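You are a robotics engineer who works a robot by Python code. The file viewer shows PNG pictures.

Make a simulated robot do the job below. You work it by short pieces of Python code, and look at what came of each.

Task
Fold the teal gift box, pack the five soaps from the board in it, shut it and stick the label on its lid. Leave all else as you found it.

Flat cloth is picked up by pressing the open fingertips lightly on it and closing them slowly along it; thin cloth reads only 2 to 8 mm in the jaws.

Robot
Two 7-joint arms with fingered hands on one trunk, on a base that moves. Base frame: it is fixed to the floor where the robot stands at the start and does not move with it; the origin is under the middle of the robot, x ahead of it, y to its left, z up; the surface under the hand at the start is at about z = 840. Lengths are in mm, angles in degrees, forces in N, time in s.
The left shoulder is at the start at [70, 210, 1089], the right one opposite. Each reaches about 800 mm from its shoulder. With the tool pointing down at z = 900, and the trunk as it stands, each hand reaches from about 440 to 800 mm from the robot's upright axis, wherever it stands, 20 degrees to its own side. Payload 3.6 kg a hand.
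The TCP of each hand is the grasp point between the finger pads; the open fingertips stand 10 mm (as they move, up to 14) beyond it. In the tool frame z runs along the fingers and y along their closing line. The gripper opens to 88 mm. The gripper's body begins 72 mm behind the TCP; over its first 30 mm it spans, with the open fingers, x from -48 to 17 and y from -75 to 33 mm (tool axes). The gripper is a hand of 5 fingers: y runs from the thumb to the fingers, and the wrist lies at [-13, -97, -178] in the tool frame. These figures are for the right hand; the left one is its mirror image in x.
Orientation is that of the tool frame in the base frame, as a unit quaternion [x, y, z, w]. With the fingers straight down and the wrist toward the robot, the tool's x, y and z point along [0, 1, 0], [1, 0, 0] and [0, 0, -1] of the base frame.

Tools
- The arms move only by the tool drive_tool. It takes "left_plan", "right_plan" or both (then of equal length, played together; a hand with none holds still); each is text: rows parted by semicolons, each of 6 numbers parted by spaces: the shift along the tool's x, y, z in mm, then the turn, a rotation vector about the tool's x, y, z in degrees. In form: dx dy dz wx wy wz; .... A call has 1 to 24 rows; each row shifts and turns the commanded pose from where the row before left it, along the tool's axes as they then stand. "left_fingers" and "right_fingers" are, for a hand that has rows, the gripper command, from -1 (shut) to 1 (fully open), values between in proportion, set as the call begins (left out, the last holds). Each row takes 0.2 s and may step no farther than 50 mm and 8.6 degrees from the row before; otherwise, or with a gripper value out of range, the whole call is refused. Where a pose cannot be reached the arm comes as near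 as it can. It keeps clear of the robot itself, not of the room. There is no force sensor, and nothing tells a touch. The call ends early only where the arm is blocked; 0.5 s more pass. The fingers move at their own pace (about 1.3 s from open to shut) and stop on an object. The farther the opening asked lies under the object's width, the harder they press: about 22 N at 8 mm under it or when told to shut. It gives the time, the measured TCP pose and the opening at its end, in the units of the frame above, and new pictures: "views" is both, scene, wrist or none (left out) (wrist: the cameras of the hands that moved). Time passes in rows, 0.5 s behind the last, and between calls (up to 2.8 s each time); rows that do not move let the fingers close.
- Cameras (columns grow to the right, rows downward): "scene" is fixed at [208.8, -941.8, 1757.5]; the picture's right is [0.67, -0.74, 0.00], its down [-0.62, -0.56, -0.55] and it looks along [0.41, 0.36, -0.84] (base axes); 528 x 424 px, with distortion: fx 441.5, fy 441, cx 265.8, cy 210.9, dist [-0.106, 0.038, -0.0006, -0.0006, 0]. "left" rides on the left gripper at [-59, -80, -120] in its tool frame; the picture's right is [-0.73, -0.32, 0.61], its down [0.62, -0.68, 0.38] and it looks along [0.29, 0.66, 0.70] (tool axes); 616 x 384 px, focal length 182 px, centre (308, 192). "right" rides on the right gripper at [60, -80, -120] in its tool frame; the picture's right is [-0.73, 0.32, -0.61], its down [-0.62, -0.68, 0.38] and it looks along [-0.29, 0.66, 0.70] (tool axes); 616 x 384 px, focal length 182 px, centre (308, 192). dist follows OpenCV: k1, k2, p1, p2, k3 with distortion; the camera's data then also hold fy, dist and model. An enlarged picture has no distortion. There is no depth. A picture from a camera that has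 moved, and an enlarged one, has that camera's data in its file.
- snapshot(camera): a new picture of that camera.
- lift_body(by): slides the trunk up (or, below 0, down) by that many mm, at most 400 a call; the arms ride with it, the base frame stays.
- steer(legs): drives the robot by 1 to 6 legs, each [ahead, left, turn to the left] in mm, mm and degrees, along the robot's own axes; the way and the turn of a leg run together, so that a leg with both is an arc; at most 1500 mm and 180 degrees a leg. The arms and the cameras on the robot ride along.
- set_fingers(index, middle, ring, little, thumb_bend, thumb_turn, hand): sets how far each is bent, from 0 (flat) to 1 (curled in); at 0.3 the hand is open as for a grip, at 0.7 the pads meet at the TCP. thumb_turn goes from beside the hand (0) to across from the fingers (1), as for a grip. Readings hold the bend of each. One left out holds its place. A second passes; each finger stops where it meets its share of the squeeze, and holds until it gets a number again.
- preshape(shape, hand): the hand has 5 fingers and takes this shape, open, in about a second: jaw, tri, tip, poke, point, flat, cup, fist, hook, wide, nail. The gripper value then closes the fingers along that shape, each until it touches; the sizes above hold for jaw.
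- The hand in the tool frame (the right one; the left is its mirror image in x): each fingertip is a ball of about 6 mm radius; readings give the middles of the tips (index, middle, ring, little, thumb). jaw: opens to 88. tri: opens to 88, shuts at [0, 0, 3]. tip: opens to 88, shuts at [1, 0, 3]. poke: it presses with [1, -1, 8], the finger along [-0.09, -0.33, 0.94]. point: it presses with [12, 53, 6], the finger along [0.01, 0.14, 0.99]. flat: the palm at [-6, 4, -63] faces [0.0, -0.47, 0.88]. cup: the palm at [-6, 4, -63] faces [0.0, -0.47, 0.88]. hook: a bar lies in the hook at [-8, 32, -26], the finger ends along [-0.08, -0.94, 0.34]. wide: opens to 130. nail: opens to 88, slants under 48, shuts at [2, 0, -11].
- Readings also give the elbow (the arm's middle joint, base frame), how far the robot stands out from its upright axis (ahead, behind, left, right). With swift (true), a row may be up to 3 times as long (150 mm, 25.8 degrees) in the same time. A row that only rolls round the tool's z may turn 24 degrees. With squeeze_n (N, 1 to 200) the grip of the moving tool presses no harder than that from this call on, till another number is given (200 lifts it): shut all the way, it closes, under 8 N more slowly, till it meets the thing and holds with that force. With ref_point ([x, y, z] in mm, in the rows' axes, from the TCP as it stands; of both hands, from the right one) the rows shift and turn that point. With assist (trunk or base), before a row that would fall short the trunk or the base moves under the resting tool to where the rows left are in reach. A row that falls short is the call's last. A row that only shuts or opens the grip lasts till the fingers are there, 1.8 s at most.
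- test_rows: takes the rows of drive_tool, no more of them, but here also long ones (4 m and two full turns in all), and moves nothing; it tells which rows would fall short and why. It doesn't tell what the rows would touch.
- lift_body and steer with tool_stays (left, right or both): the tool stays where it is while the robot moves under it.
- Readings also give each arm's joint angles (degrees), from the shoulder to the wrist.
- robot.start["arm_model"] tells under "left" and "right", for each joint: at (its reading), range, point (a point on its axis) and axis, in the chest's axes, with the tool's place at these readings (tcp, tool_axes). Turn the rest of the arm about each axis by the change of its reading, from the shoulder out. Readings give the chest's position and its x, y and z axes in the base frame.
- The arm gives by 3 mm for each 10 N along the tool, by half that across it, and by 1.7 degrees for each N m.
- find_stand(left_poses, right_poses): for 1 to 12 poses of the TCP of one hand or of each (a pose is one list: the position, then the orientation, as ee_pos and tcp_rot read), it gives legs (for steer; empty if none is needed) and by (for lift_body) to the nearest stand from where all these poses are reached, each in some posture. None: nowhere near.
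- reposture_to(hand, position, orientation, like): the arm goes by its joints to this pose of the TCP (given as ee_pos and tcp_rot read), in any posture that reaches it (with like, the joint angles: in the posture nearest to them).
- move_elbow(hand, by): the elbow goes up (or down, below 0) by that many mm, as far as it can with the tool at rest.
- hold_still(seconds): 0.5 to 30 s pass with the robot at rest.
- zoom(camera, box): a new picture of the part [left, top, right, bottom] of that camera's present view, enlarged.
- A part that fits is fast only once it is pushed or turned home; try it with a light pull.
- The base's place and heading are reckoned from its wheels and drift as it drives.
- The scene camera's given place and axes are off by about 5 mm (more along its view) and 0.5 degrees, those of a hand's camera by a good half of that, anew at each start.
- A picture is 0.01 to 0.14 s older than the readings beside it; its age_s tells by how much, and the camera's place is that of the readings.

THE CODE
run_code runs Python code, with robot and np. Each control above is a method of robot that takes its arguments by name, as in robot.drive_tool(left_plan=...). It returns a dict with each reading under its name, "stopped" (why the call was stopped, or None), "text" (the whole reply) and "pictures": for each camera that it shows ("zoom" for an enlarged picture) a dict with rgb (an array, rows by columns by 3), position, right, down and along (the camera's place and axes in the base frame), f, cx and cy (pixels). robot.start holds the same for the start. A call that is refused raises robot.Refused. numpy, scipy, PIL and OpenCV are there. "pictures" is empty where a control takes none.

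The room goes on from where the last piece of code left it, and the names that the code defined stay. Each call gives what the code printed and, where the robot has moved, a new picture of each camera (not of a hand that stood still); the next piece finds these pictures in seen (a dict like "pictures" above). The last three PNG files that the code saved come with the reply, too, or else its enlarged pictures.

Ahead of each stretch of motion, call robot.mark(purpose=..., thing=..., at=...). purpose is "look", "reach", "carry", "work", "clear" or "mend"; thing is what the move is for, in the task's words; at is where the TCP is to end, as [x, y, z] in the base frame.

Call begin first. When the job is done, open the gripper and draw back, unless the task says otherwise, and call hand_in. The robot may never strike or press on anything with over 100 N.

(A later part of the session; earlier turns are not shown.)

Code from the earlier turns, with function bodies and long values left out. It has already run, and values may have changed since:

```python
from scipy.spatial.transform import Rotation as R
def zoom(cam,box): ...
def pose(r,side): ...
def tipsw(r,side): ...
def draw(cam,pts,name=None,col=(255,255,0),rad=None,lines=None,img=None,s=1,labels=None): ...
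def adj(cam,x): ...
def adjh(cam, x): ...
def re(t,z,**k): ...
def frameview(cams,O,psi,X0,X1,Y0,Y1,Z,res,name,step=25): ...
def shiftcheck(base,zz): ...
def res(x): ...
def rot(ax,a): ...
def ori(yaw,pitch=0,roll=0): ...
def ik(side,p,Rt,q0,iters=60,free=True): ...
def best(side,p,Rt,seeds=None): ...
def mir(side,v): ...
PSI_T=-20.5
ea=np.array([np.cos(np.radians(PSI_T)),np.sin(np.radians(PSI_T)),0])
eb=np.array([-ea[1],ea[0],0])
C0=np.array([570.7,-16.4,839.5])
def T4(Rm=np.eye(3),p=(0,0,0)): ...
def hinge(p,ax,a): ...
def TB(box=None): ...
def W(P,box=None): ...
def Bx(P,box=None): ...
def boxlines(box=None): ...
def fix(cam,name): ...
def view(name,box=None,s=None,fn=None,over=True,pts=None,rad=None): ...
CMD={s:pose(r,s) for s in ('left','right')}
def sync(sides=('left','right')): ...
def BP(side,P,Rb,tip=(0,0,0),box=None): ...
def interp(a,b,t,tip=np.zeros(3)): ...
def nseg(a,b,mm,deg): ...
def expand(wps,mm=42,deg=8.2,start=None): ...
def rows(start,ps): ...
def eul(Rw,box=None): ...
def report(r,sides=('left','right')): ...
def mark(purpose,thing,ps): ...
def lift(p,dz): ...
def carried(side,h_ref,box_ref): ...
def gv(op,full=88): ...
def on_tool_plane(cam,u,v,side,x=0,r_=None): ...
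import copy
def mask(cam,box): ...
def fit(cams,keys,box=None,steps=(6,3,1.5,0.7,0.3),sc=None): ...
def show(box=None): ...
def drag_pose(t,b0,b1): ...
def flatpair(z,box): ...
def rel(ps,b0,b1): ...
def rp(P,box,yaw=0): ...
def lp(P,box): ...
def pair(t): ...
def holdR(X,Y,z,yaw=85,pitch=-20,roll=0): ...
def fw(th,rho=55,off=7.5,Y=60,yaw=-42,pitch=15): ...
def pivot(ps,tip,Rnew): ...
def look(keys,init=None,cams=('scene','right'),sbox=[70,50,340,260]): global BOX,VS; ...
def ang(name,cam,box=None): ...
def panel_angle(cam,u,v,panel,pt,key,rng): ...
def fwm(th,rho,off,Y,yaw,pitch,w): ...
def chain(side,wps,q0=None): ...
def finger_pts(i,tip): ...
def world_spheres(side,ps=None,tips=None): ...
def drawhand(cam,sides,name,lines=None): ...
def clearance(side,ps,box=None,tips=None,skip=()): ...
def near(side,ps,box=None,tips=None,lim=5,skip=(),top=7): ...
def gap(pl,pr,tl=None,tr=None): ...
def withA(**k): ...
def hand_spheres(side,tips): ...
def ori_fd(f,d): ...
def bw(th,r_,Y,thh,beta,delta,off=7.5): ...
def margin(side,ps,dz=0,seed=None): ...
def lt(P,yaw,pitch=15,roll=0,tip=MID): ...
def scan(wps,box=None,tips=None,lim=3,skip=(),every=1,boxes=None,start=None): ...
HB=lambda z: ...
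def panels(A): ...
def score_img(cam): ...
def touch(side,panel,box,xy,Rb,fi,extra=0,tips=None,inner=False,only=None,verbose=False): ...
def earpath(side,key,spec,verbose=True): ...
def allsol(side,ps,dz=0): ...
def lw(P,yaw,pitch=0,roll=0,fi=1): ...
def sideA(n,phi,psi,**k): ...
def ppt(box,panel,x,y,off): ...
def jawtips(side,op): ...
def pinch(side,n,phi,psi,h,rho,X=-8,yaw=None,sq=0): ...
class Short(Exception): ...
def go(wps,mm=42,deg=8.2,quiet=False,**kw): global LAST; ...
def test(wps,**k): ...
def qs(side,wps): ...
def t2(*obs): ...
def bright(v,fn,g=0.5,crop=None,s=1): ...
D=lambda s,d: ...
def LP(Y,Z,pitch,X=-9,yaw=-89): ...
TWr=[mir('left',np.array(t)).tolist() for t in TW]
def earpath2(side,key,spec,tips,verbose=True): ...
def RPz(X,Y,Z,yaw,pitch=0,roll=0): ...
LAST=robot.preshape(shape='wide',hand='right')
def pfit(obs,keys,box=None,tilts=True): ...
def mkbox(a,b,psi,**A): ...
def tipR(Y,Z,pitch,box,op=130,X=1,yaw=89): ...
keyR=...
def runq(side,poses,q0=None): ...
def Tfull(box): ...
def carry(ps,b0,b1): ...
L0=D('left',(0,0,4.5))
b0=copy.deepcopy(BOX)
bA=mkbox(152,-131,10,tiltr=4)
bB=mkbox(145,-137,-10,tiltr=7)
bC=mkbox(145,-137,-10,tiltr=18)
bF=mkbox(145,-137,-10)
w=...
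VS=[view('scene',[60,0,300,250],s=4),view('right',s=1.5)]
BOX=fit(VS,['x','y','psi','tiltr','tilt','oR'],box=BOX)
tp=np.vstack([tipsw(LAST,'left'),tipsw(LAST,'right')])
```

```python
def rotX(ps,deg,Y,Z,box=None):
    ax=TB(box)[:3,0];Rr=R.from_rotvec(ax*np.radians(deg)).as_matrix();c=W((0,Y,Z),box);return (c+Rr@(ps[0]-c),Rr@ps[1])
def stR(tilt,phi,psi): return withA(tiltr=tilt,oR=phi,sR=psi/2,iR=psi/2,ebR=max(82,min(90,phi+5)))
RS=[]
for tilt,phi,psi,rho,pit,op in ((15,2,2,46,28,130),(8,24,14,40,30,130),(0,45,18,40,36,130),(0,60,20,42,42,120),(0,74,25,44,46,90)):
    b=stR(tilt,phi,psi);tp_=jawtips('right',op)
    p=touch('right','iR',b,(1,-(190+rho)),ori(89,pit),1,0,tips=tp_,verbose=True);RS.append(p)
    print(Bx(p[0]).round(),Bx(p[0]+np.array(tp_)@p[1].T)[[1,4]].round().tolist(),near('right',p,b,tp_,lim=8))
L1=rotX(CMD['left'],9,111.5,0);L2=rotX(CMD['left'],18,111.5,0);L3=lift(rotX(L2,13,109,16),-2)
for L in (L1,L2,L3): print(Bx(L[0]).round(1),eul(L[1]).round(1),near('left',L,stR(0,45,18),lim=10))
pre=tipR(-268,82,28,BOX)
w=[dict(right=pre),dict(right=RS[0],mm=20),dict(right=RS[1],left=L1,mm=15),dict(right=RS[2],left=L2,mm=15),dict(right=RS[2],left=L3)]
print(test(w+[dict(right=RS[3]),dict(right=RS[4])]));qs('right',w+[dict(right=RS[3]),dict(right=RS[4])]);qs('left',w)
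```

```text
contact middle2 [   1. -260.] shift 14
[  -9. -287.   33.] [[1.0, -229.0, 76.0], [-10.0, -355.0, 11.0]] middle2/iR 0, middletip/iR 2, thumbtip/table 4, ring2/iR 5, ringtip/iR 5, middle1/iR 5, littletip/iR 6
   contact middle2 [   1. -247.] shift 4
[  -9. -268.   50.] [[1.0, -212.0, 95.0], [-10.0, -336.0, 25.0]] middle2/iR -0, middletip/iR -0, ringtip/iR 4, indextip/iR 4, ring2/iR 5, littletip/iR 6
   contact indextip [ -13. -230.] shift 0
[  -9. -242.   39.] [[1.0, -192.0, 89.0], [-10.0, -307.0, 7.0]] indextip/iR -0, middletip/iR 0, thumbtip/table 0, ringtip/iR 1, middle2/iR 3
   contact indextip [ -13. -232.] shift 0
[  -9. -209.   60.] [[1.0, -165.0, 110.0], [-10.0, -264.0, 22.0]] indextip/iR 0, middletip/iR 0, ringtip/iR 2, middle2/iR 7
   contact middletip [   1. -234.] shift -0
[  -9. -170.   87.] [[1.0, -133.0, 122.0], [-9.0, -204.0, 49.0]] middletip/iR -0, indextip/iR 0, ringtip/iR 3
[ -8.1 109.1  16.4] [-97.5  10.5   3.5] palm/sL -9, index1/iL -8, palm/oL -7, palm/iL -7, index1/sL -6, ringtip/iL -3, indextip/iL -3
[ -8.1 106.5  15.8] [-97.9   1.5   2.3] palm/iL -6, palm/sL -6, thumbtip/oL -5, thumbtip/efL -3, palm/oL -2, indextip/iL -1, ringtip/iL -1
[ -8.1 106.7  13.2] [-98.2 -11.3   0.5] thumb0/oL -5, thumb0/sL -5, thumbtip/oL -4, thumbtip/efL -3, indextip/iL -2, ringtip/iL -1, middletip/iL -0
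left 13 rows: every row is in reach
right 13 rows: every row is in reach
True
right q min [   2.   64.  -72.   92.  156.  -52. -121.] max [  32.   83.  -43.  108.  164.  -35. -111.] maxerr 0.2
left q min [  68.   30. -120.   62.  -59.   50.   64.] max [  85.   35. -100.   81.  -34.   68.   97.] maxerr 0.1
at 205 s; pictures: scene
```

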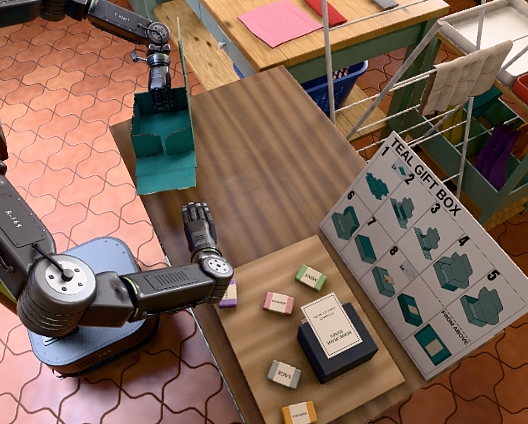

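```python
RS[0]=lift(RS[0],5)
b=stR(0,51,18);RS[2]=touch('right','iR',b,(1,-230),ori(89,33),1,0,tips=TWr);print(near('right',RS[2],b,TWr,lim=15))
L3=lift(L3,0.5)
w=[dict(right=pre),dict(right=RS[0],mm=20)]
mark('reach','right side wall of the teal gift box',RS[0])
r=go(w,quiet=True)
mark('work','right side wall of the teal gift box',RS[3])
r=go([dict(right=RS[1],left=L1,mm=15),dict(right=RS[2],left=L2,mm=15),dict(right=RS[2],left=L3)])
BOX=stR(0,51,18)
VS=[view('scene',[60,0,300,250],s=4),view('right',s=1.5)]
BOX=fit(VS,['x','y','psi','tiltr','oR','iR'],box=BOX);show()
tp=np.vstack([tipsw(LAST,'left'),tipsw(LAST,'right')])
for c,n in zip(VS,'ab'): draw(c,tp,n+'.png',lines=boxlines(),rad=6)
v3=view('left',[120,0,480,330],s=3,fn='c.png')
```

```text
middletip/iR -0, indextip/iR 0, ringtip/iR 1, middle2/iR 3, littletip/iR 9, ring2/iR 9, index2/iR 10
left t 208.6 tcpB [ -9.3 107.2  15.7] ypr [-98.1 -11.    0.6] err [-1.1  0.5  2. ] 0.4deg open 9.5 
  q [85.2, 31.3, -118.9, 82.5, -59.5, 49.9, 97.8] elbowB [-215.  283.  364.] bend [0.71, 0.71, 0.71, 0.68, 0.66, 1.0] 
  tips [[-4.9, 6.8, 1.0], [7.9, 5.4, -0.6], [23.2, 3.5, -0.7], [35.7, 10.8, -11.2], [-1.5, -9.8, 2.2]] 
  tipsB [[-15.0, 101.4, 13.4], [-2.2, 100.7, 15.3], [13.2, 100.4, 16.0], [24.2, 89.6, 25.0], [-9.3, 117.3, 15.4]]
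right t 208.6 tcpB [  -7.5 -235.4   46.5] ypr [88.9 32.7  0. ] err [ 2.1 -1.  -2. ] 0.4deg open 129.6 
  q [4.5, 71.0, -40.6, 107.1, 148.8, -35.8, -106.2] elbowB [-186. -591.  282.] bend [0.14, 0.15, 0.12, 0.0, 0.0, 1.0] 
  tips [[5.6, 69.8, -12.0], [-9.8, 70.5, -11.0], [-23.0, 71.9, -14.3], [-38.3, 64.6, -32.1], [0.3, -71.6, -12.8]] 
  tipsB [[-12.1, -183.0, 94.3], [3.4, -182.2, 93.8], [16.5, -183.1, 97.3], [31.5, -199.1, 108.4], [-9.1, -302.6, 18.6]]
a 137.1 b -136.2 rel.psi -17.6 {'f': 90.2, 'efL': 90.0, 'efR': 98.5, 'b': 86.5, 'lid': 2.2, 'wL': 9.4, 'wR': -1.6, 'ebL': 90.0, 'ebR': 82, 'oL': 90.0, 'sL': 90.0, 'iL': 90.0, 't': 0.0, 'tiltr': 0, 'tilt': 0.0, 'oR': 51, 'sR': 9.0, 'iR': 3.5}
at 209 s; pictures: scene, right, left, a.png, b.png, c.png
```

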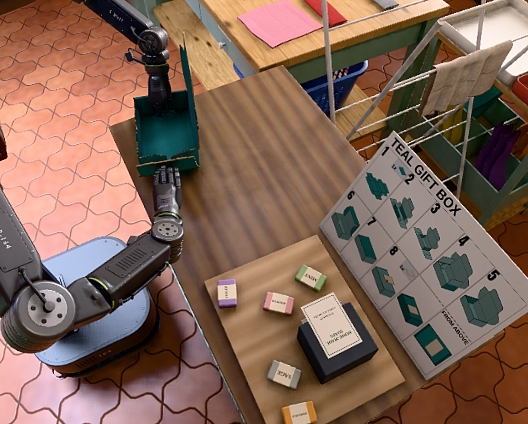

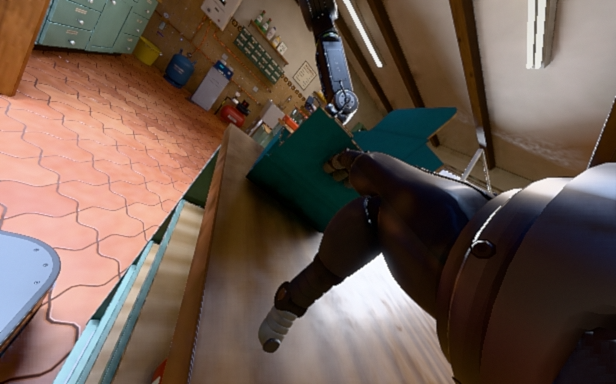

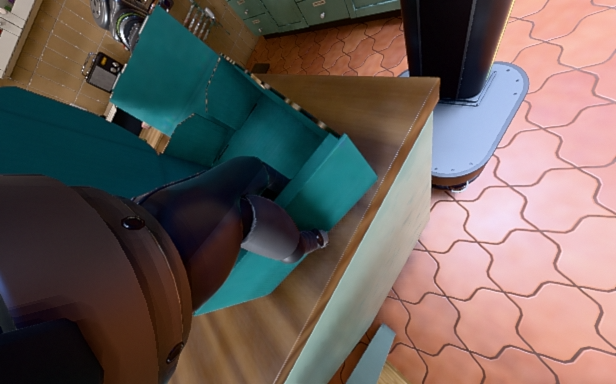

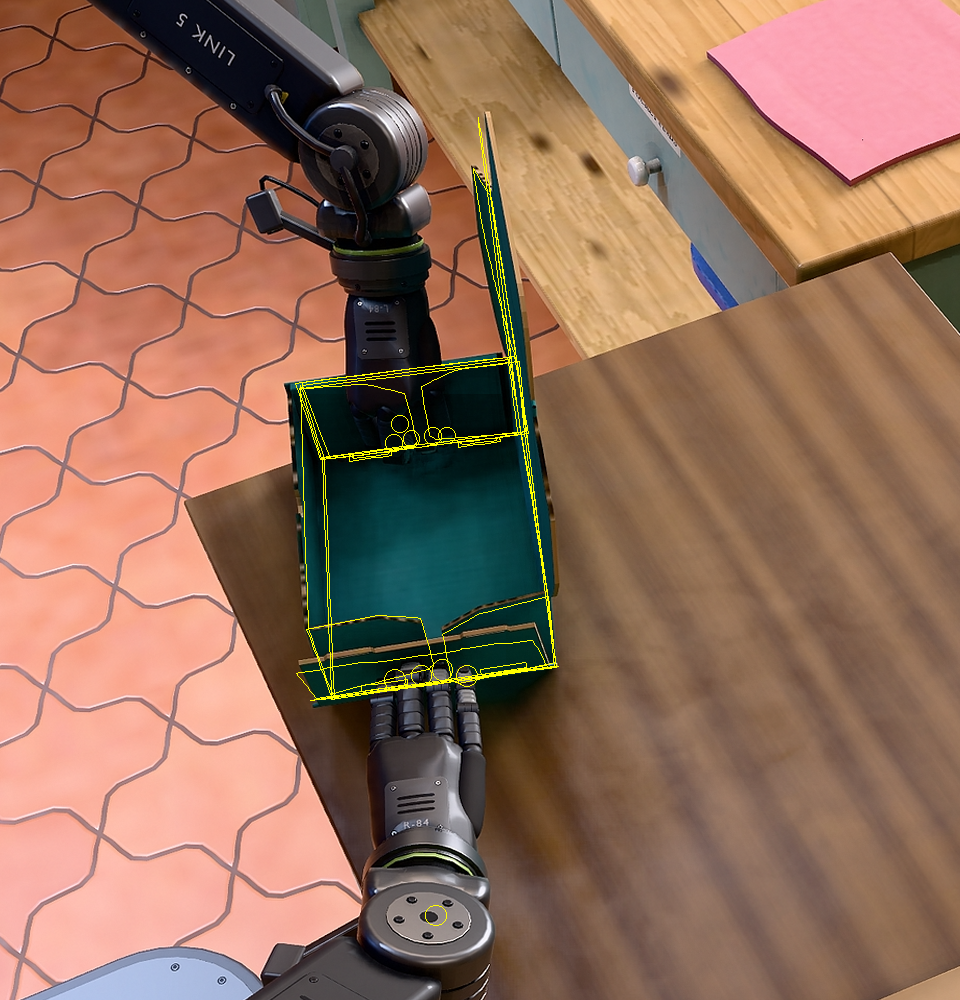

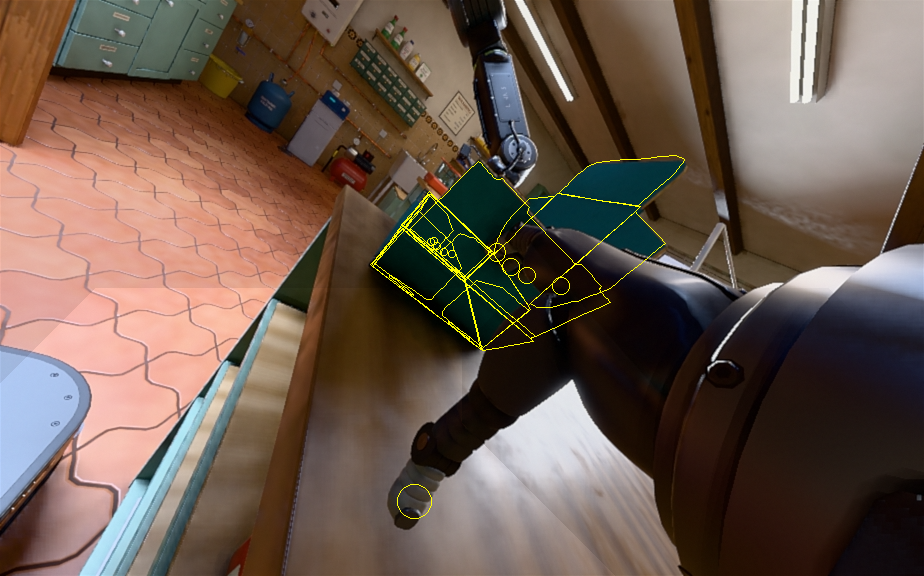

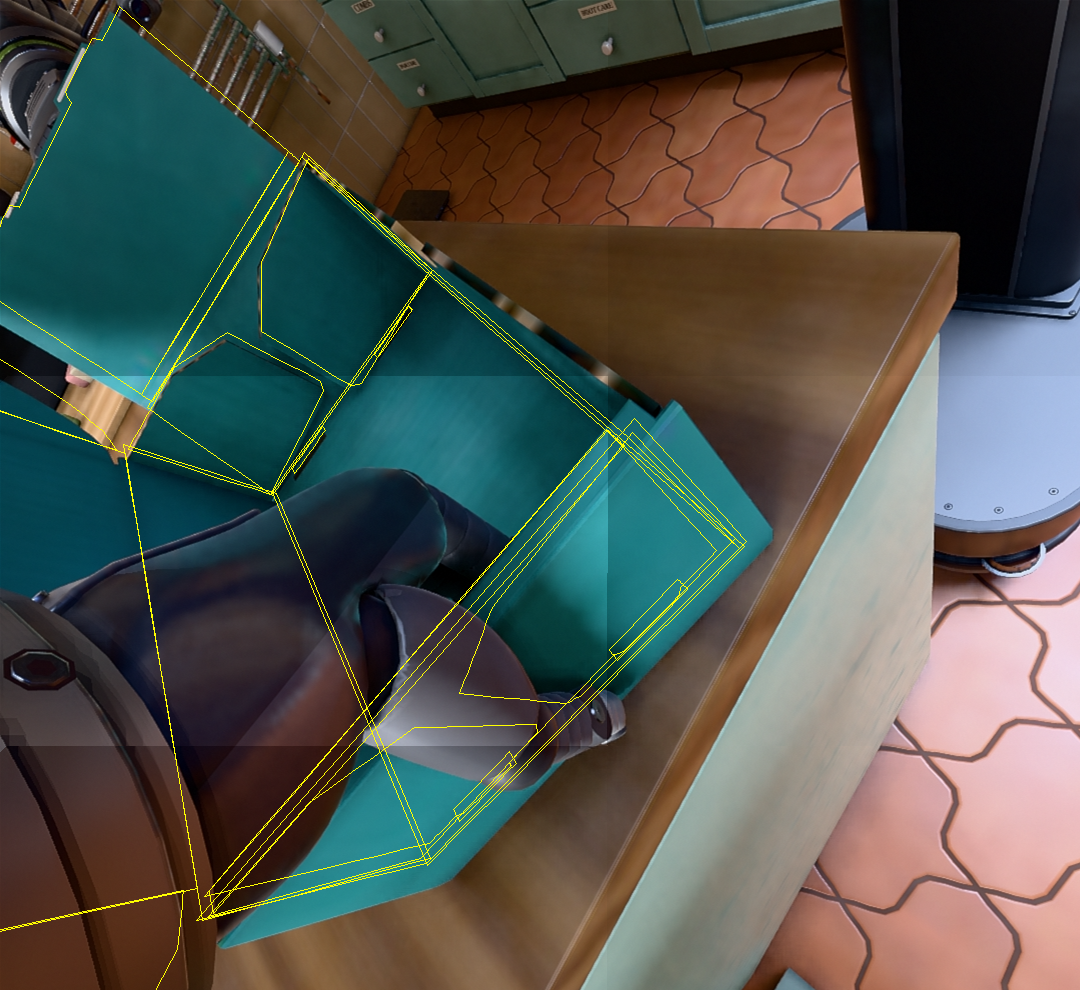

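```python
v,v2=VS
obs=[(v,286,384,'f',-143.5,110,1.5),(v,299,661,'iR',-67.5,-259,0),(v,541,625,'iR',67.5,-259,0),(v,308,630,'f',-143.5,-110,0),(v,501,353,'oL',75,184,0),(v,313,707,'oR',-75,-184,0),
     (v3,774,533,'base',-75,113,1.5),(v3,676,401,'oL',-75,184,1.5),(v3,452,882,'base',75,113,1.5),(v3,118,8,'iR',-67.5,-259,0),(v3,308,160,'f',-143.5,-110,0),(v3,222,947,'oL',75,184,1.5),(v3,357,388,'efR',-78,-177,0),(v3,262,331,'efR',-126.5,-179,0),(v3,226,338,'ebR',126.5,-179,0),(v3,325,392,'ebR',78,-177,0),
     (v2,371,264,'base',-75,-112,1.5),(v2,483,350,'base',75,-112,1.5),(v2,479,162,'iR',-67.5,-259,0),(v2,664,243,'wR',260,-163,0)]
BOX=pfit(obs,['tiltr','f','efR','ebR','b','oR','iR'],BOX);BOX['A']={k:round(float(x),1) for k,x in BOX['A'].items()};show()
tp=np.vstack([tipsw(LAST,'left'),tipsw(LAST,'right')])
for c,n in zip((v,v3),'ac'): draw(c,tp,n+'.png',lines=boxlines(),rad=6)
report(LAST)
```

```text
res mm [1.4 0.6 4.1 2.9 3.  0.5 1.2 0.6 2.4 2.2 3.6 1.5 1.3 1.  0.6 0.5 2.1 2.4 1.2 2.3]
a 135.1 b -131.3 rel.psi -16.0 {'f': 90.4, 'efL': 90.0, 'efR': 97.1, 'b': 85.9, 'lid': 2.2, 'wL': 9.4, 'wR': -1.6, 'ebL': 90.0, 'ebR': 85.5, 'oL': 90.0, 'sL': 90.0, 'iL': 90.0, 't': 0.0, 'tiltr': 0.1, 'tilt': 0.0, 'oR': 47.1, 'sR': 9.0, 'iR': 16.3}
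left t 208.6 tcpB [ -8.1 107.1  15.7] ypr [-99.7 -11.    0.6] err [-1.1  0.6  2. ] 0.4deg open 9.5 
  q [85.2, 31.3, -118.9, 82.5, -59.5, 49.9, 97.8] elbowB [-209.  288.  364.] bend [0.71, 0.71, 0.71, 0.68, 0.66, 1.0] 
  tips [[-4.9, 6.8, 1.0], [7.9, 5.4, -0.6], [23.2, 3.5, -0.7], [35.7, 10.8, -11.2], [-1.5, -9.8, 2.2]] 
  tipsB [[-14.0, 101.5, 13.4], [-1.3, 100.4, 15.3], [14.1, 99.7, 16.0], [24.8, 88.6, 25.0], [-7.9, 117.3, 15.4]]
right t 208.6 tcpB [ -16.2 -235.4   46.5] ypr [87.3 32.7  0. ] err [ 2.1 -1.  -2. ] 0.4deg open 129.6 
  q [4.5, 71.0, -40.6, 107.1, 148.8, -35.8, -106.2] elbowB [-205. -586.  282.] bend [0.14, 0.15, 0.12, 0.0, 0.0, 1.0] 
  tips [[5.6, 69.8, -12.0], [-9.8, 70.5, -11.0], [-23.0, 71.9, -14.3], [-38.3, 64.6, -32.1], [0.3, -71.6, -12.8]] 
  tipsB [[-19.3, -182.9, 94.3], [-3.8, -182.5, 93.8], [9.3, -183.7, 97.3], [23.9, -200.2, 108.4], [-19.7, -302.5, 18.6]]
at 209 s; pictures: a.png, c.png
```

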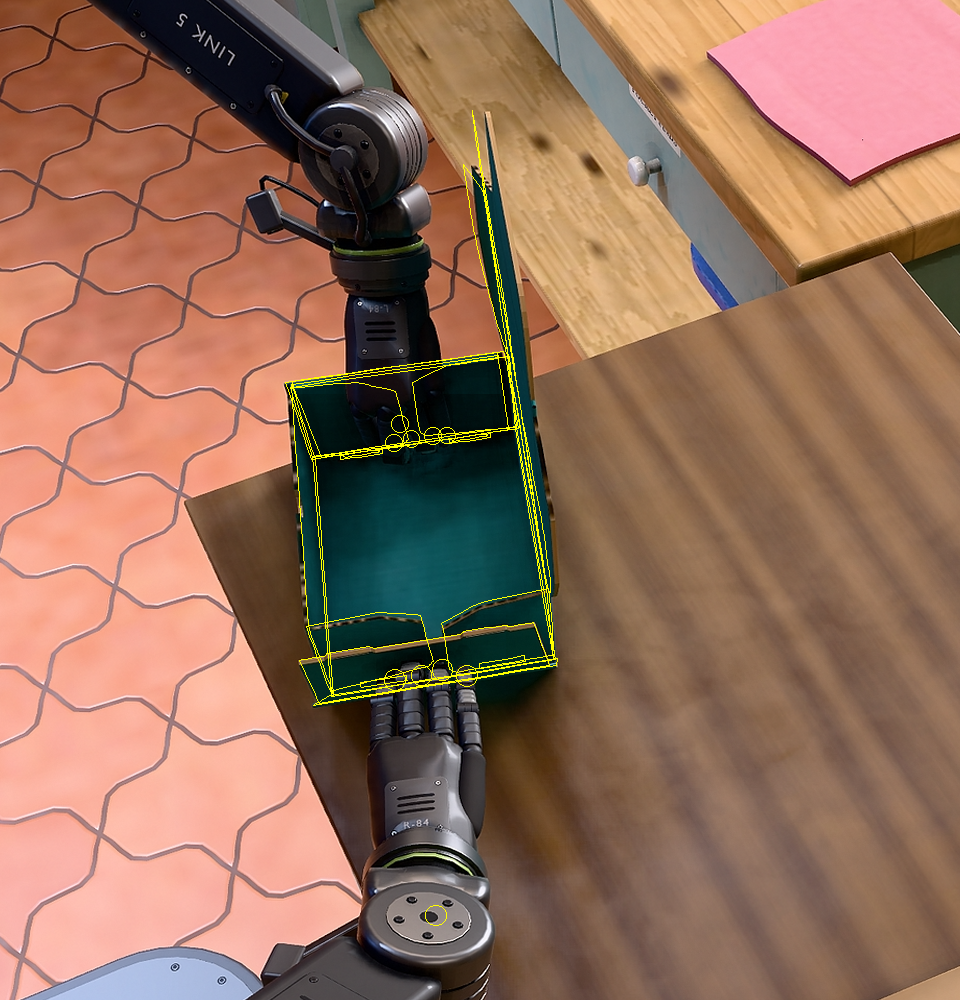

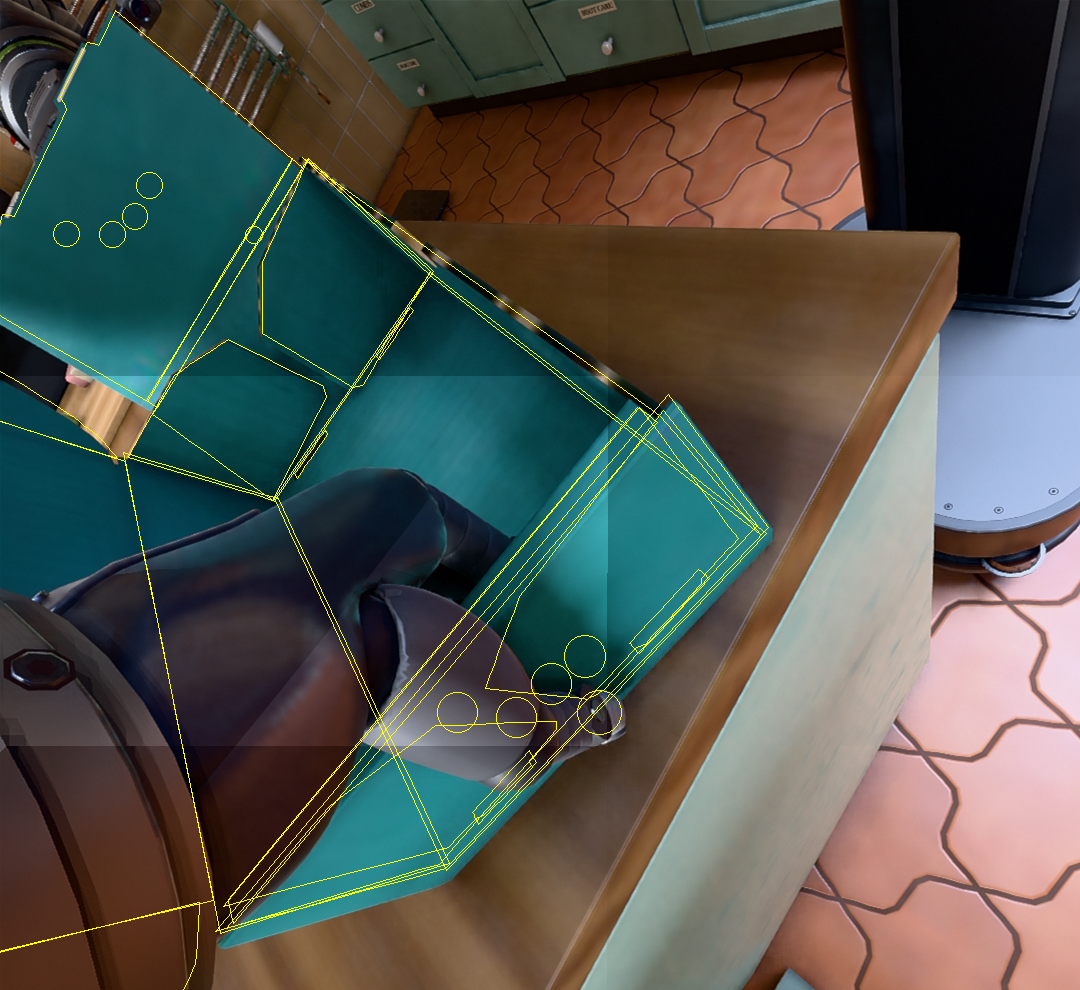

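```python
BOX['A'].update(tiltr=0,lid=0,ebR=85)
def stR(tilt,phi,psi): return withA(tiltr=tilt,oR=phi,sR=psi/2,iR=psi/2,ebR=max(85,min(90,phi+5)))
def arcR(phi,psi,rho,pit,op,dz=0,X=0):
    b=stR(0,phi,psi);tp_=jawtips('right',op);P=ppt(b,'iR',X,-(190+rho),8)+[0,0,dz]
    p=BP('right',P,ori(89.5,pit),tip=tp_[1])
    print((phi,psi),'tcp',Bx(p[0]).round(),'tips',Bx(p[0]+np.array(tp_)@p[1].T)[[1,4],1:].round().tolist(),near('right',p,b,tp_,lim=7,skip=('efR','ebR')),gap(CMD['left'],p,None,tp_)[0])
    return p
A1=[arcR(62,26,41,40,88),arcR(76,28,40,46,48)]
A2=[arcR(86,38,37,48,46),arcR(90,55,33,48,46,-2),arcR(90,75,30,46,46,-4),arcR(89.5,95,28,42,46,-5)]
A3=[arcR(89,112,27,34,38,-6),arcR(88,130,28,26,38,-6)]
w=[dict(right=p,mm=20) for p in A1+A2+A3];qs('right',w);print(test(w))
```

```text
(62, 26) tcp [  -9. -197.   82.] tips [[-156.0, 112.0], [-234.0, 49.0]] indextip/iR 0, middletip/iR 0, ringtip/iR 2, middle2/iR 3 217
(76, 28) tcp [  -9. -150.   99.] tips [[-127.0, 118.0], [-170.0, 76.0]] middletip/iR 0, indextip/iR 0, middle2/iR 1, ringtip/iR 3, index2/iR 6, ring2/iR 6 189
(86, 38) tcp [  -9. -122.   95.] tips [[-101.0, 114.0], [-141.0, 72.0]] middletip/iR -0, indextip/iR 0, ringtip/iR 3 163
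(90, 55) tcp [  -9. -108.   83.] tips [[-86.0, 102.0], [-126.0, 60.0]] middletip/iR -2, indextip/iR -1, ringtip/iR 2, thumbtip/oR 6 146
(90, 75) tcp [  -9. -103.   71.] tips [[-81.0, 90.0], [-122.0, 49.0]] middletip/iR -4, indextip/iR -3, ringtip/iR -1, thumbtip/oR 2 138
(89.5, 95) tcp [  -9. -103.   61.] tips [[-79.0, 78.0], [-123.0, 41.0]] middletip/iR -5, indextip/iR -5, ringtip/iR -3, thumbtip/oR 3, littletip/iR 6 133
(89, 112) tcp [  -9. -102.   57.] tips [[-80.0, 69.0], [-122.0, 42.0]] middletip/iR -6, indextip/iR -5, ringtip/iR -4, littletip/iR 1, thumbtip/oR 1 129
(88, 130) tcp [  -9. -105.   51.] tips [[-82.0, 59.0], [-127.0, 38.0]] middletip/iR -5, indextip/iR -5, ringtip/iR -3, littletip/iR -0, thumbtip/oR 6 128
right q min [   6.   51.  -78.  103.  116.  -39. -106.] max [ 44.  70. -40. 109. 150. -20. -66.] maxerr 0.3
right 13 rows: every row is in reach
True
at 209 s; pictures: scene
```

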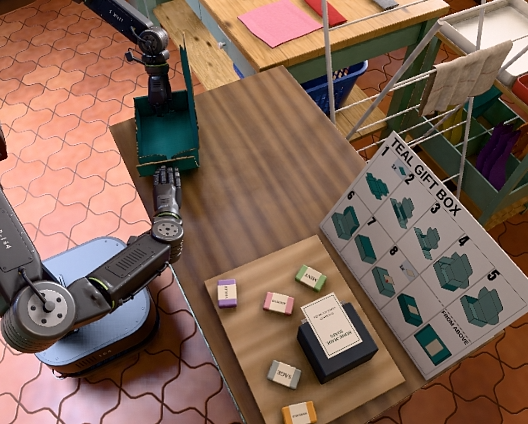

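```python
A2=[arcR(86,38,37,48,46),arcR(90,55,33,48,46,-1),arcR(90,75,30,46,46,-2),arcR(89.5,95,28,42,46,-3)]
mark('work','right side wall and inner wall of the teal gift box',A2[-1])
r=go([dict(right=A1[0],n=3),dict(right=A1[1],n=3)]+[dict(right=p,mm=15) for p in A2],right_fingers=gv(46,130))
report(r,['left'])
v=view('scene',[120,70,220,190],s=6,over=False);bright(v,'a.png',0.6,None,1.4)
v2=view('right',[200,60,480,300],s=4,over=False);bright(v2,'b.png',0.6)
v3=view('left',[120,0,400,230],s=4,over=False);bright(v3,'c.png',0.6)
```

```text
(86, 38) tcp [  -9. -122.   95.] tips [[-101.0, 114.0], [-141.0, 72.0]] middletip/iR -0, indextip/iR 0, ringtip/iR 3 163
(90, 55) tcp [  -9. -108.   84.] tips [[-86.0, 103.0], [-126.0, 61.0]] middletip/iR -1, indextip/iR -0, ringtip/iR 2, thumbtip/oR 6 146
(90, 75) tcp [  -9. -103.   73.] tips [[-81.0, 92.0], [-122.0, 51.0]] middletip/iR -2, indextip/iR -2, ringtip/iR 1, thumbtip/oR 2 138
(89.5, 95) tcp [  -9. -103.   63.] tips [[-79.0, 80.0], [-123.0, 43.0]] middletip/iR -3, indextip/iR -3, ringtip/iR -1, thumbtip/oR 3 133
right t 211.8 tcpB [  -9.4 -102.3   60.8] ypr [89.4 41.9  0.1] err [-0.2  0.2 -2.3] 0.2deg open 46.2 
  q [15.7, 50.2, -45.2, 104.0, 131.5, -32.9, -91.5] elbowB [-177. -513.  200.] bend [0.49, 0.48, 0.49, 0.49, 0.5, 1.0] 
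  tips [[5.0, 29.0, 3.6], [-9.5, 30.6, 3.8], [-23.5, 29.7, -0.1], [-36.2, 30.2, -11.1], [0.6, -29.3, 1.7]] 
  tipsB [[-14.1, -78.3, 77.5], [0.4, -77.1, 78.4], [14.3, -80.6, 80.7], [27.0, -87.7, 89.2], [-10.3, -123.0, 40.0]]
left t 211.8 tcpB [-10.  108.2  16.3] ypr [-99.7 -11.1   0.5] err [-3.   1.7  2.6] 0.3deg open 9.3 
  q [85.5, 31.3, -119.0, 82.7, -59.7, 49.9, 98.0] elbowB [-209.  288.  364.] bend [0.7, 0.71, 0.71, 0.68, 0.67, 1.0] 
  tips [[-5.7, 8.3, 2.0], [8.6, 6.0, -0.7], [23.2, 3.5, -0.7], [35.7, 10.8, -11.2], [-2.6, -10.3, 2.3]] 
  tipsB [[-16.9, 101.6, 12.7], [-2.5, 100.9, 15.9], [12.3, 100.8, 16.5], [23.0, 89.7, 25.5], [-10.7, 119.1, 16.0]]
at 212 s; pictures: scene, right, a.png, b.png, c.png
```

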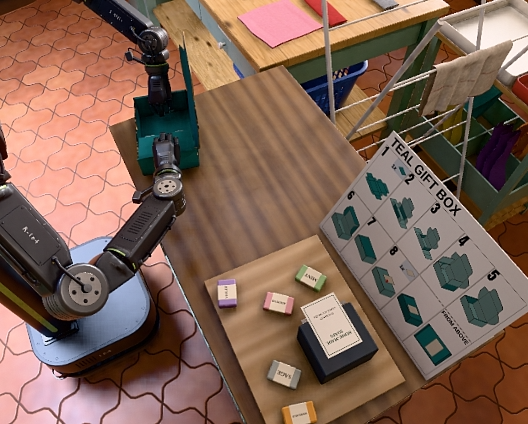

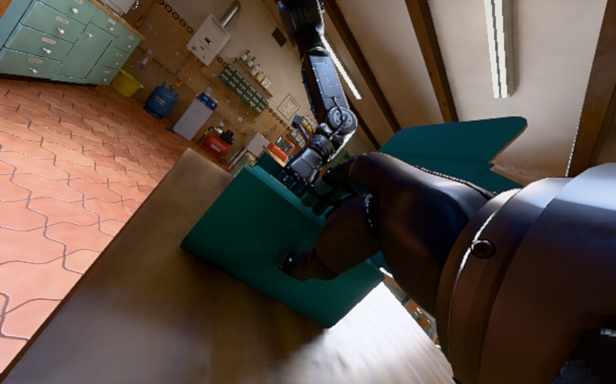

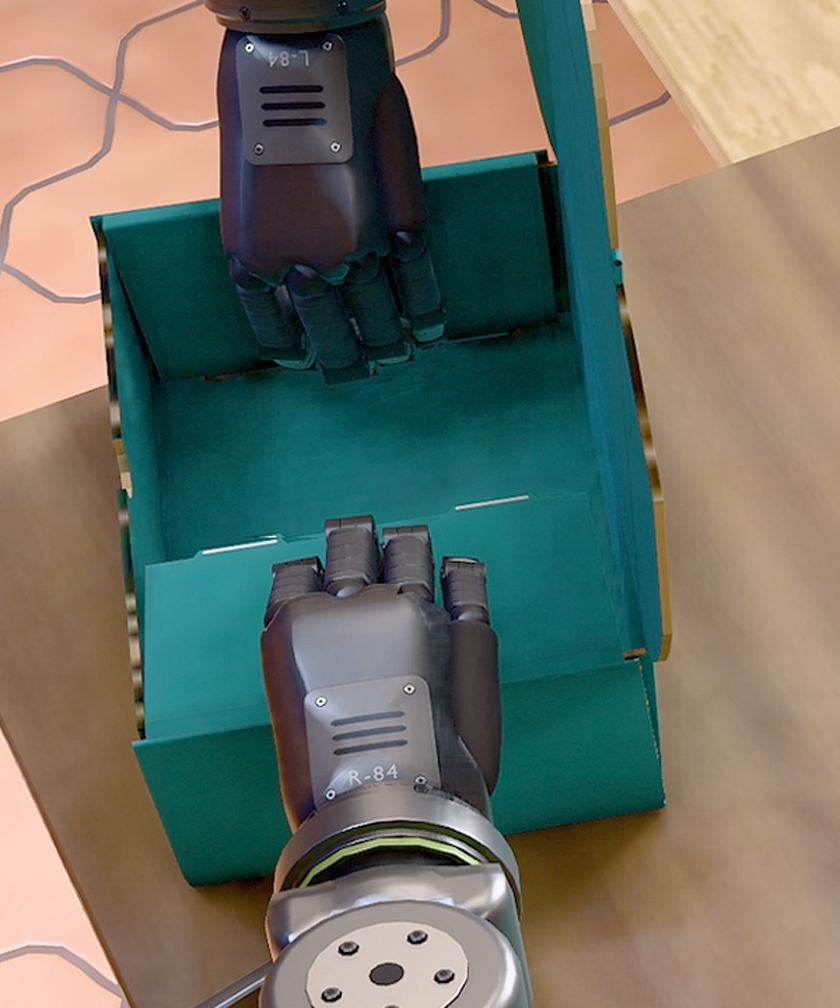

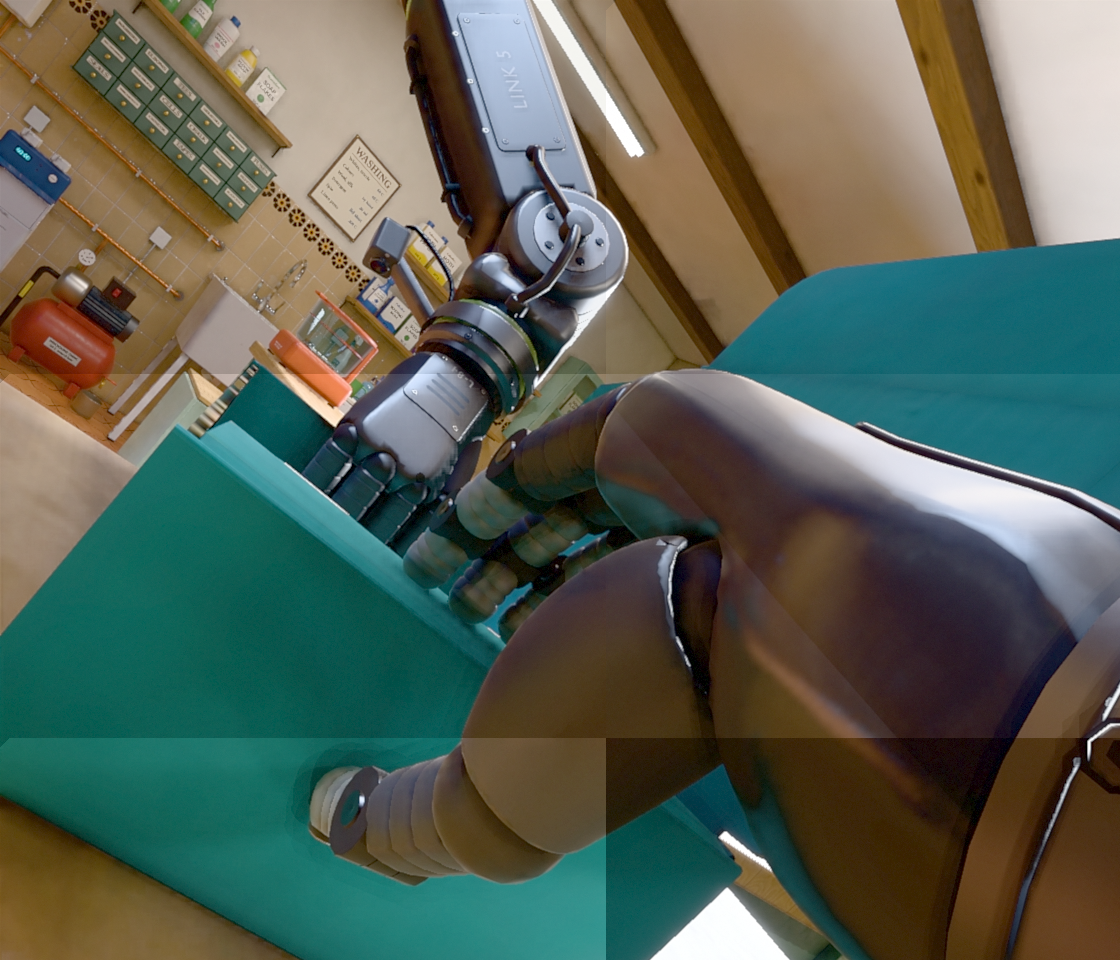

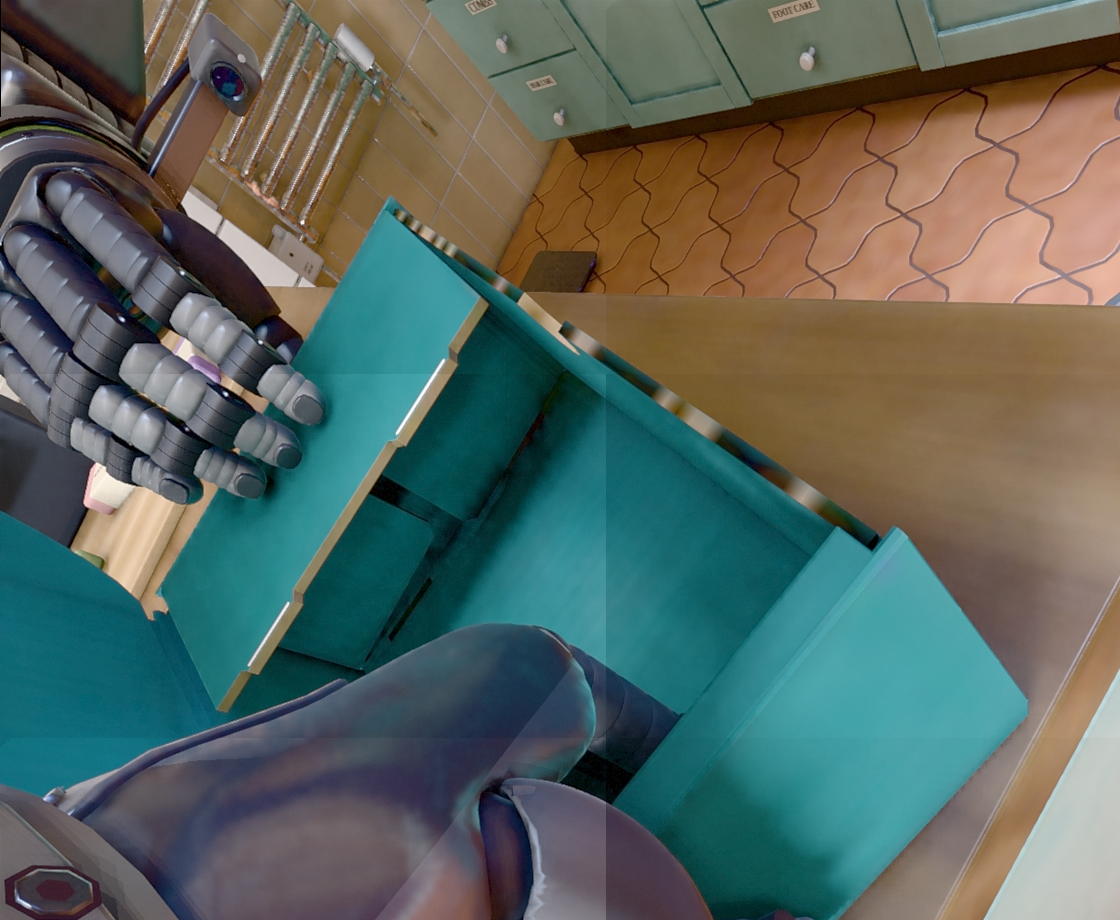

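```python
A3=[arcR(89,113,28,34,37,-3),arcR(88,131,29,25,37,-3),arcR(88,146,33,15,35,-3)]
mark('work','right inner wall of the teal gift box',A3[-1])
r=go([dict(right=p,mm=10) for p in A3],right_fingers=gv(35,130))
v=view('scene',[120,70,220,190],s=6,over=False);bright(v,'a.png',0.6,None,1.4)
v3=view('left',[120,0,400,230],s=4,over=False);bright(v3,'c.png',0.6)
```

```text
(89, 113) tcp [  -9. -101.   59.] tips [[-79.0, 71.0], [-120.0, 44.0]] middletip/iR -3, indextip/iR -2, ringtip/iR -1, thumbtip/oR -1, littletip/iR 4 128
(88, 131) tcp [  -9. -105.   53.] tips [[-81.0, 61.0], [-126.0, 41.0]] middletip/iR -2, indextip/iR -2, ringtip/iR -1, littletip/iR 2, thumbtip/oR 5 127
(88, 146) tcp [  -9. -106.   47.] tips [[-83.0, 50.0], [-128.0, 39.0]] middletip/iR -2, indextip/iR -1, ringtip/iR -1, littletip/iR 1 124
right t 214.1 tcpB [  -8.2 -106.2   46.3] ypr [89.5 14.9  0. ] err [ 1.  -0.1 -0.6] 0.1deg open 34.6 
  q [46.0, 55.1, -75.6, 111.7, 85.1, -30.4, -33.6] elbowB [-105. -509.  268.] bend [0.53, 0.53, 0.53, 0.54, 0.55, 1.0] 
  tips [[4.6, 25.1, 3.8], [-8.4, 25.3, 4.2], [-22.4, 25.2, 1.2], [-34.9, 24.7, -10.9], [1.0, -24.0, 3.1]] 
  tipsB [[-12.6, -80.9, 49.1], [0.4, -80.7, 48.7], [14.4, -81.7, 51.6], [26.8, -85.4, 63.2], [-9.4, -128.6, 37.1]]
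at 214 s; pictures: scene, right, a.png, c.png
```

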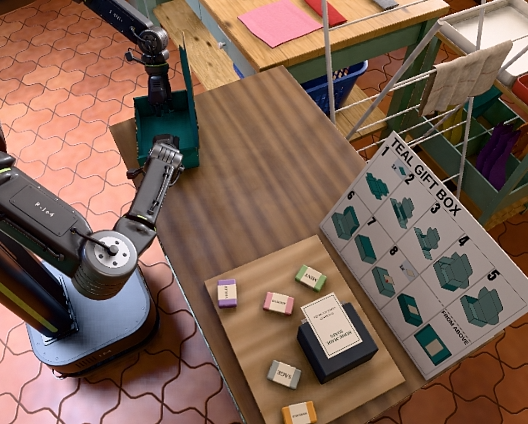

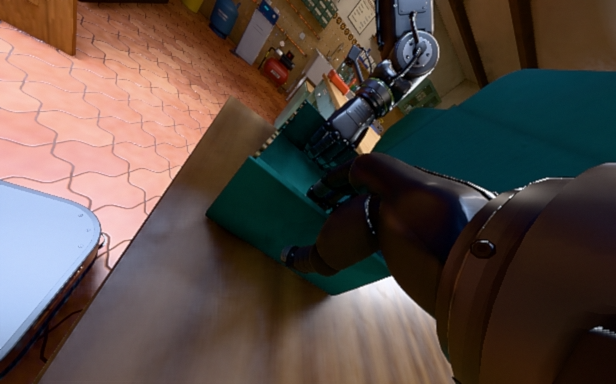

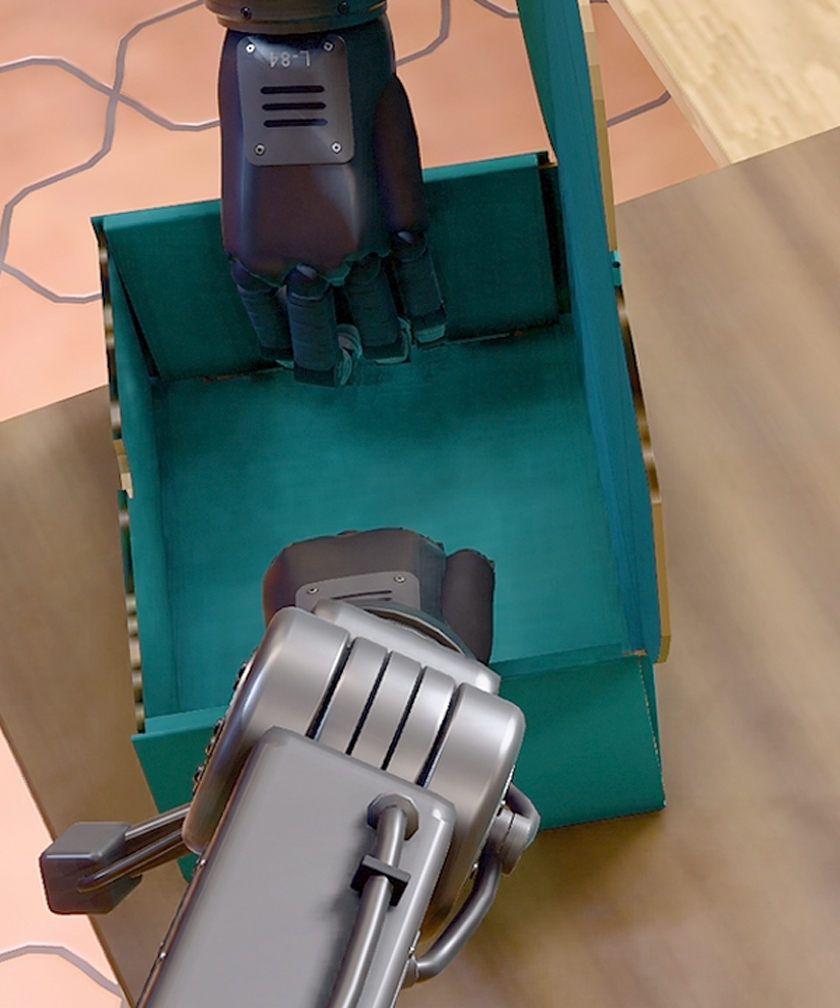

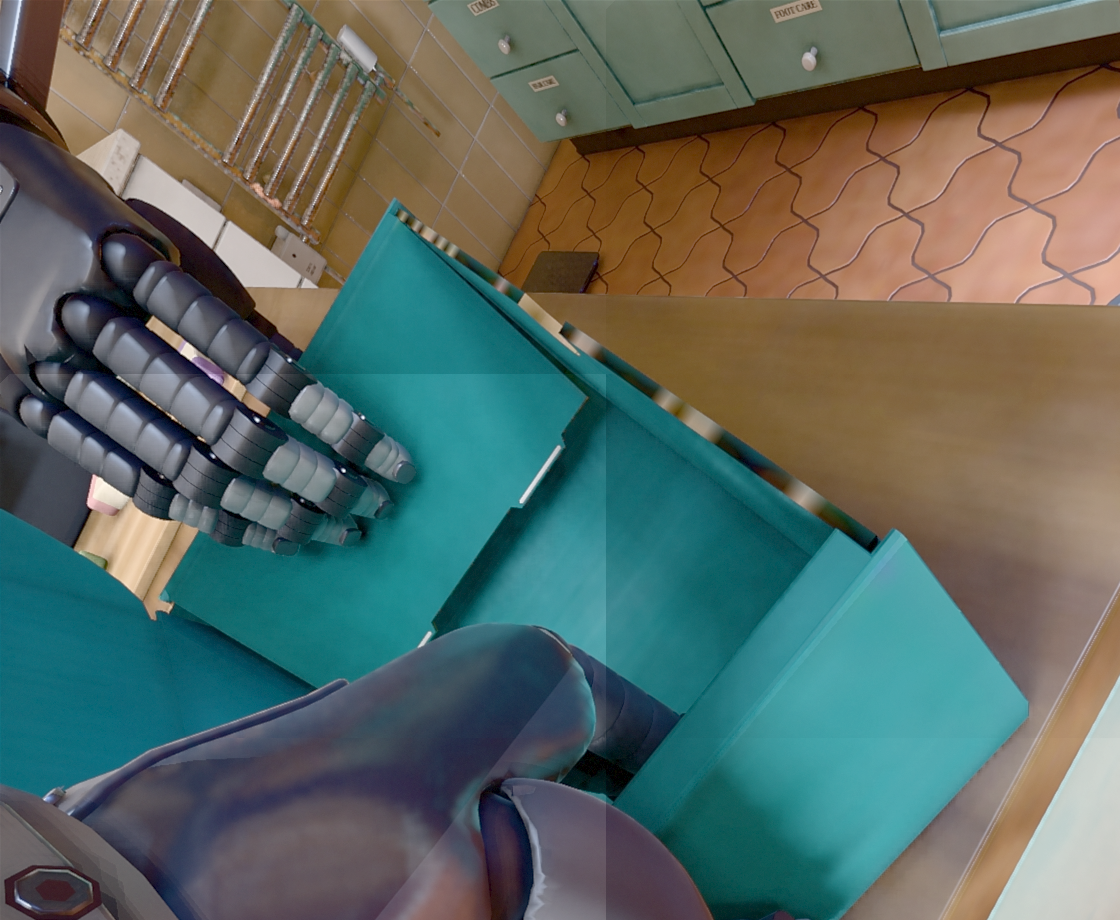

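```python
def RPp(Y,Z,pitch,X=-9,yaw=89.5): return BP('right',(X,Y,Z),ori(yaw,pitch))
mark('work','right inner wall of the teal gift box',RPp(-108.5,25,1))
r=go([dict(right=RPp(-105.5,36,7),n=2),dict(right=RPp(-104.5,24,1),n=3)])
r=go([dict(right=RPp(-106,25,1),n=2),dict(right=RPp(-108.5,26,1),n=3)],right_fingers=-1)
v3=view('left',[120,0,400,230],s=4,over=False);bright(v3,'c.png',0.6)
z=view('left',[190,80,290,180],s=6,over=False);bright(z,'b.png',0.55,None,1.6)
v=view('scene',[120,70,220,190],s=6,over=False);bright(v,'a.png',0.6,None,1.4)
```

```text
right t 215.8 tcpB [  -8.2 -102.8   23.2] ypr [89.4  0.9 -0.1] err [ 0.8  1.7 -0.8] 0.2deg open 33.2 
  q [50.6, 48.5, -78.9, 109.8, 69.7, -44.2, -17.1] elbowB [ -84. -475.  259.] bend [0.54, 0.54, 0.54, 0.54, 0.55, 1.0] 
  tips [[5.0, 23.1, 4.0], [-8.5, 23.1, 3.8], [-23.1, 24.0, -0.6], [-35.5, 25.7, -10.8], [1.0, -24.0, 3.1]] 
  tipsB [[-13.0, -79.6, 19.5], [0.5, -79.7, 19.8], [15.1, -79.1, 24.2], [27.6, -77.7, 34.4], [-9.5, -126.7, 19.7]]
right t 218.1 tcpB [  -8.1 -108.7   21.9] ypr [89.6  0.7  0.1] err [ 0.9 -0.2 -4.1] 0.4deg open 19.3 
  q [50.4, 49.4, -78.9, 110.3, 70.1, -44.1, -17.6] elbowB [ -85. -480.  262.] bend [0.63, 0.62, 0.62, 0.63, 0.64, 1.0] 
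  tips [[5.1, 15.1, 2.7], [-9.2, 15.3, 2.1], [-22.4, 15.2, 1.0], [-36.1, 15.8, -9.9], [0.3, -9.4, 1.6]] 
  tipsB [[-13.1, -93.5, 19.4], [1.2, -93.4, 20.0], [14.4, -93.6, 21.0], [28.1, -93.2, 31.9], [-8.5, -118.1, 20.2]]
at 219 s; pictures: scene, right, c.png, b.png, a.png
```

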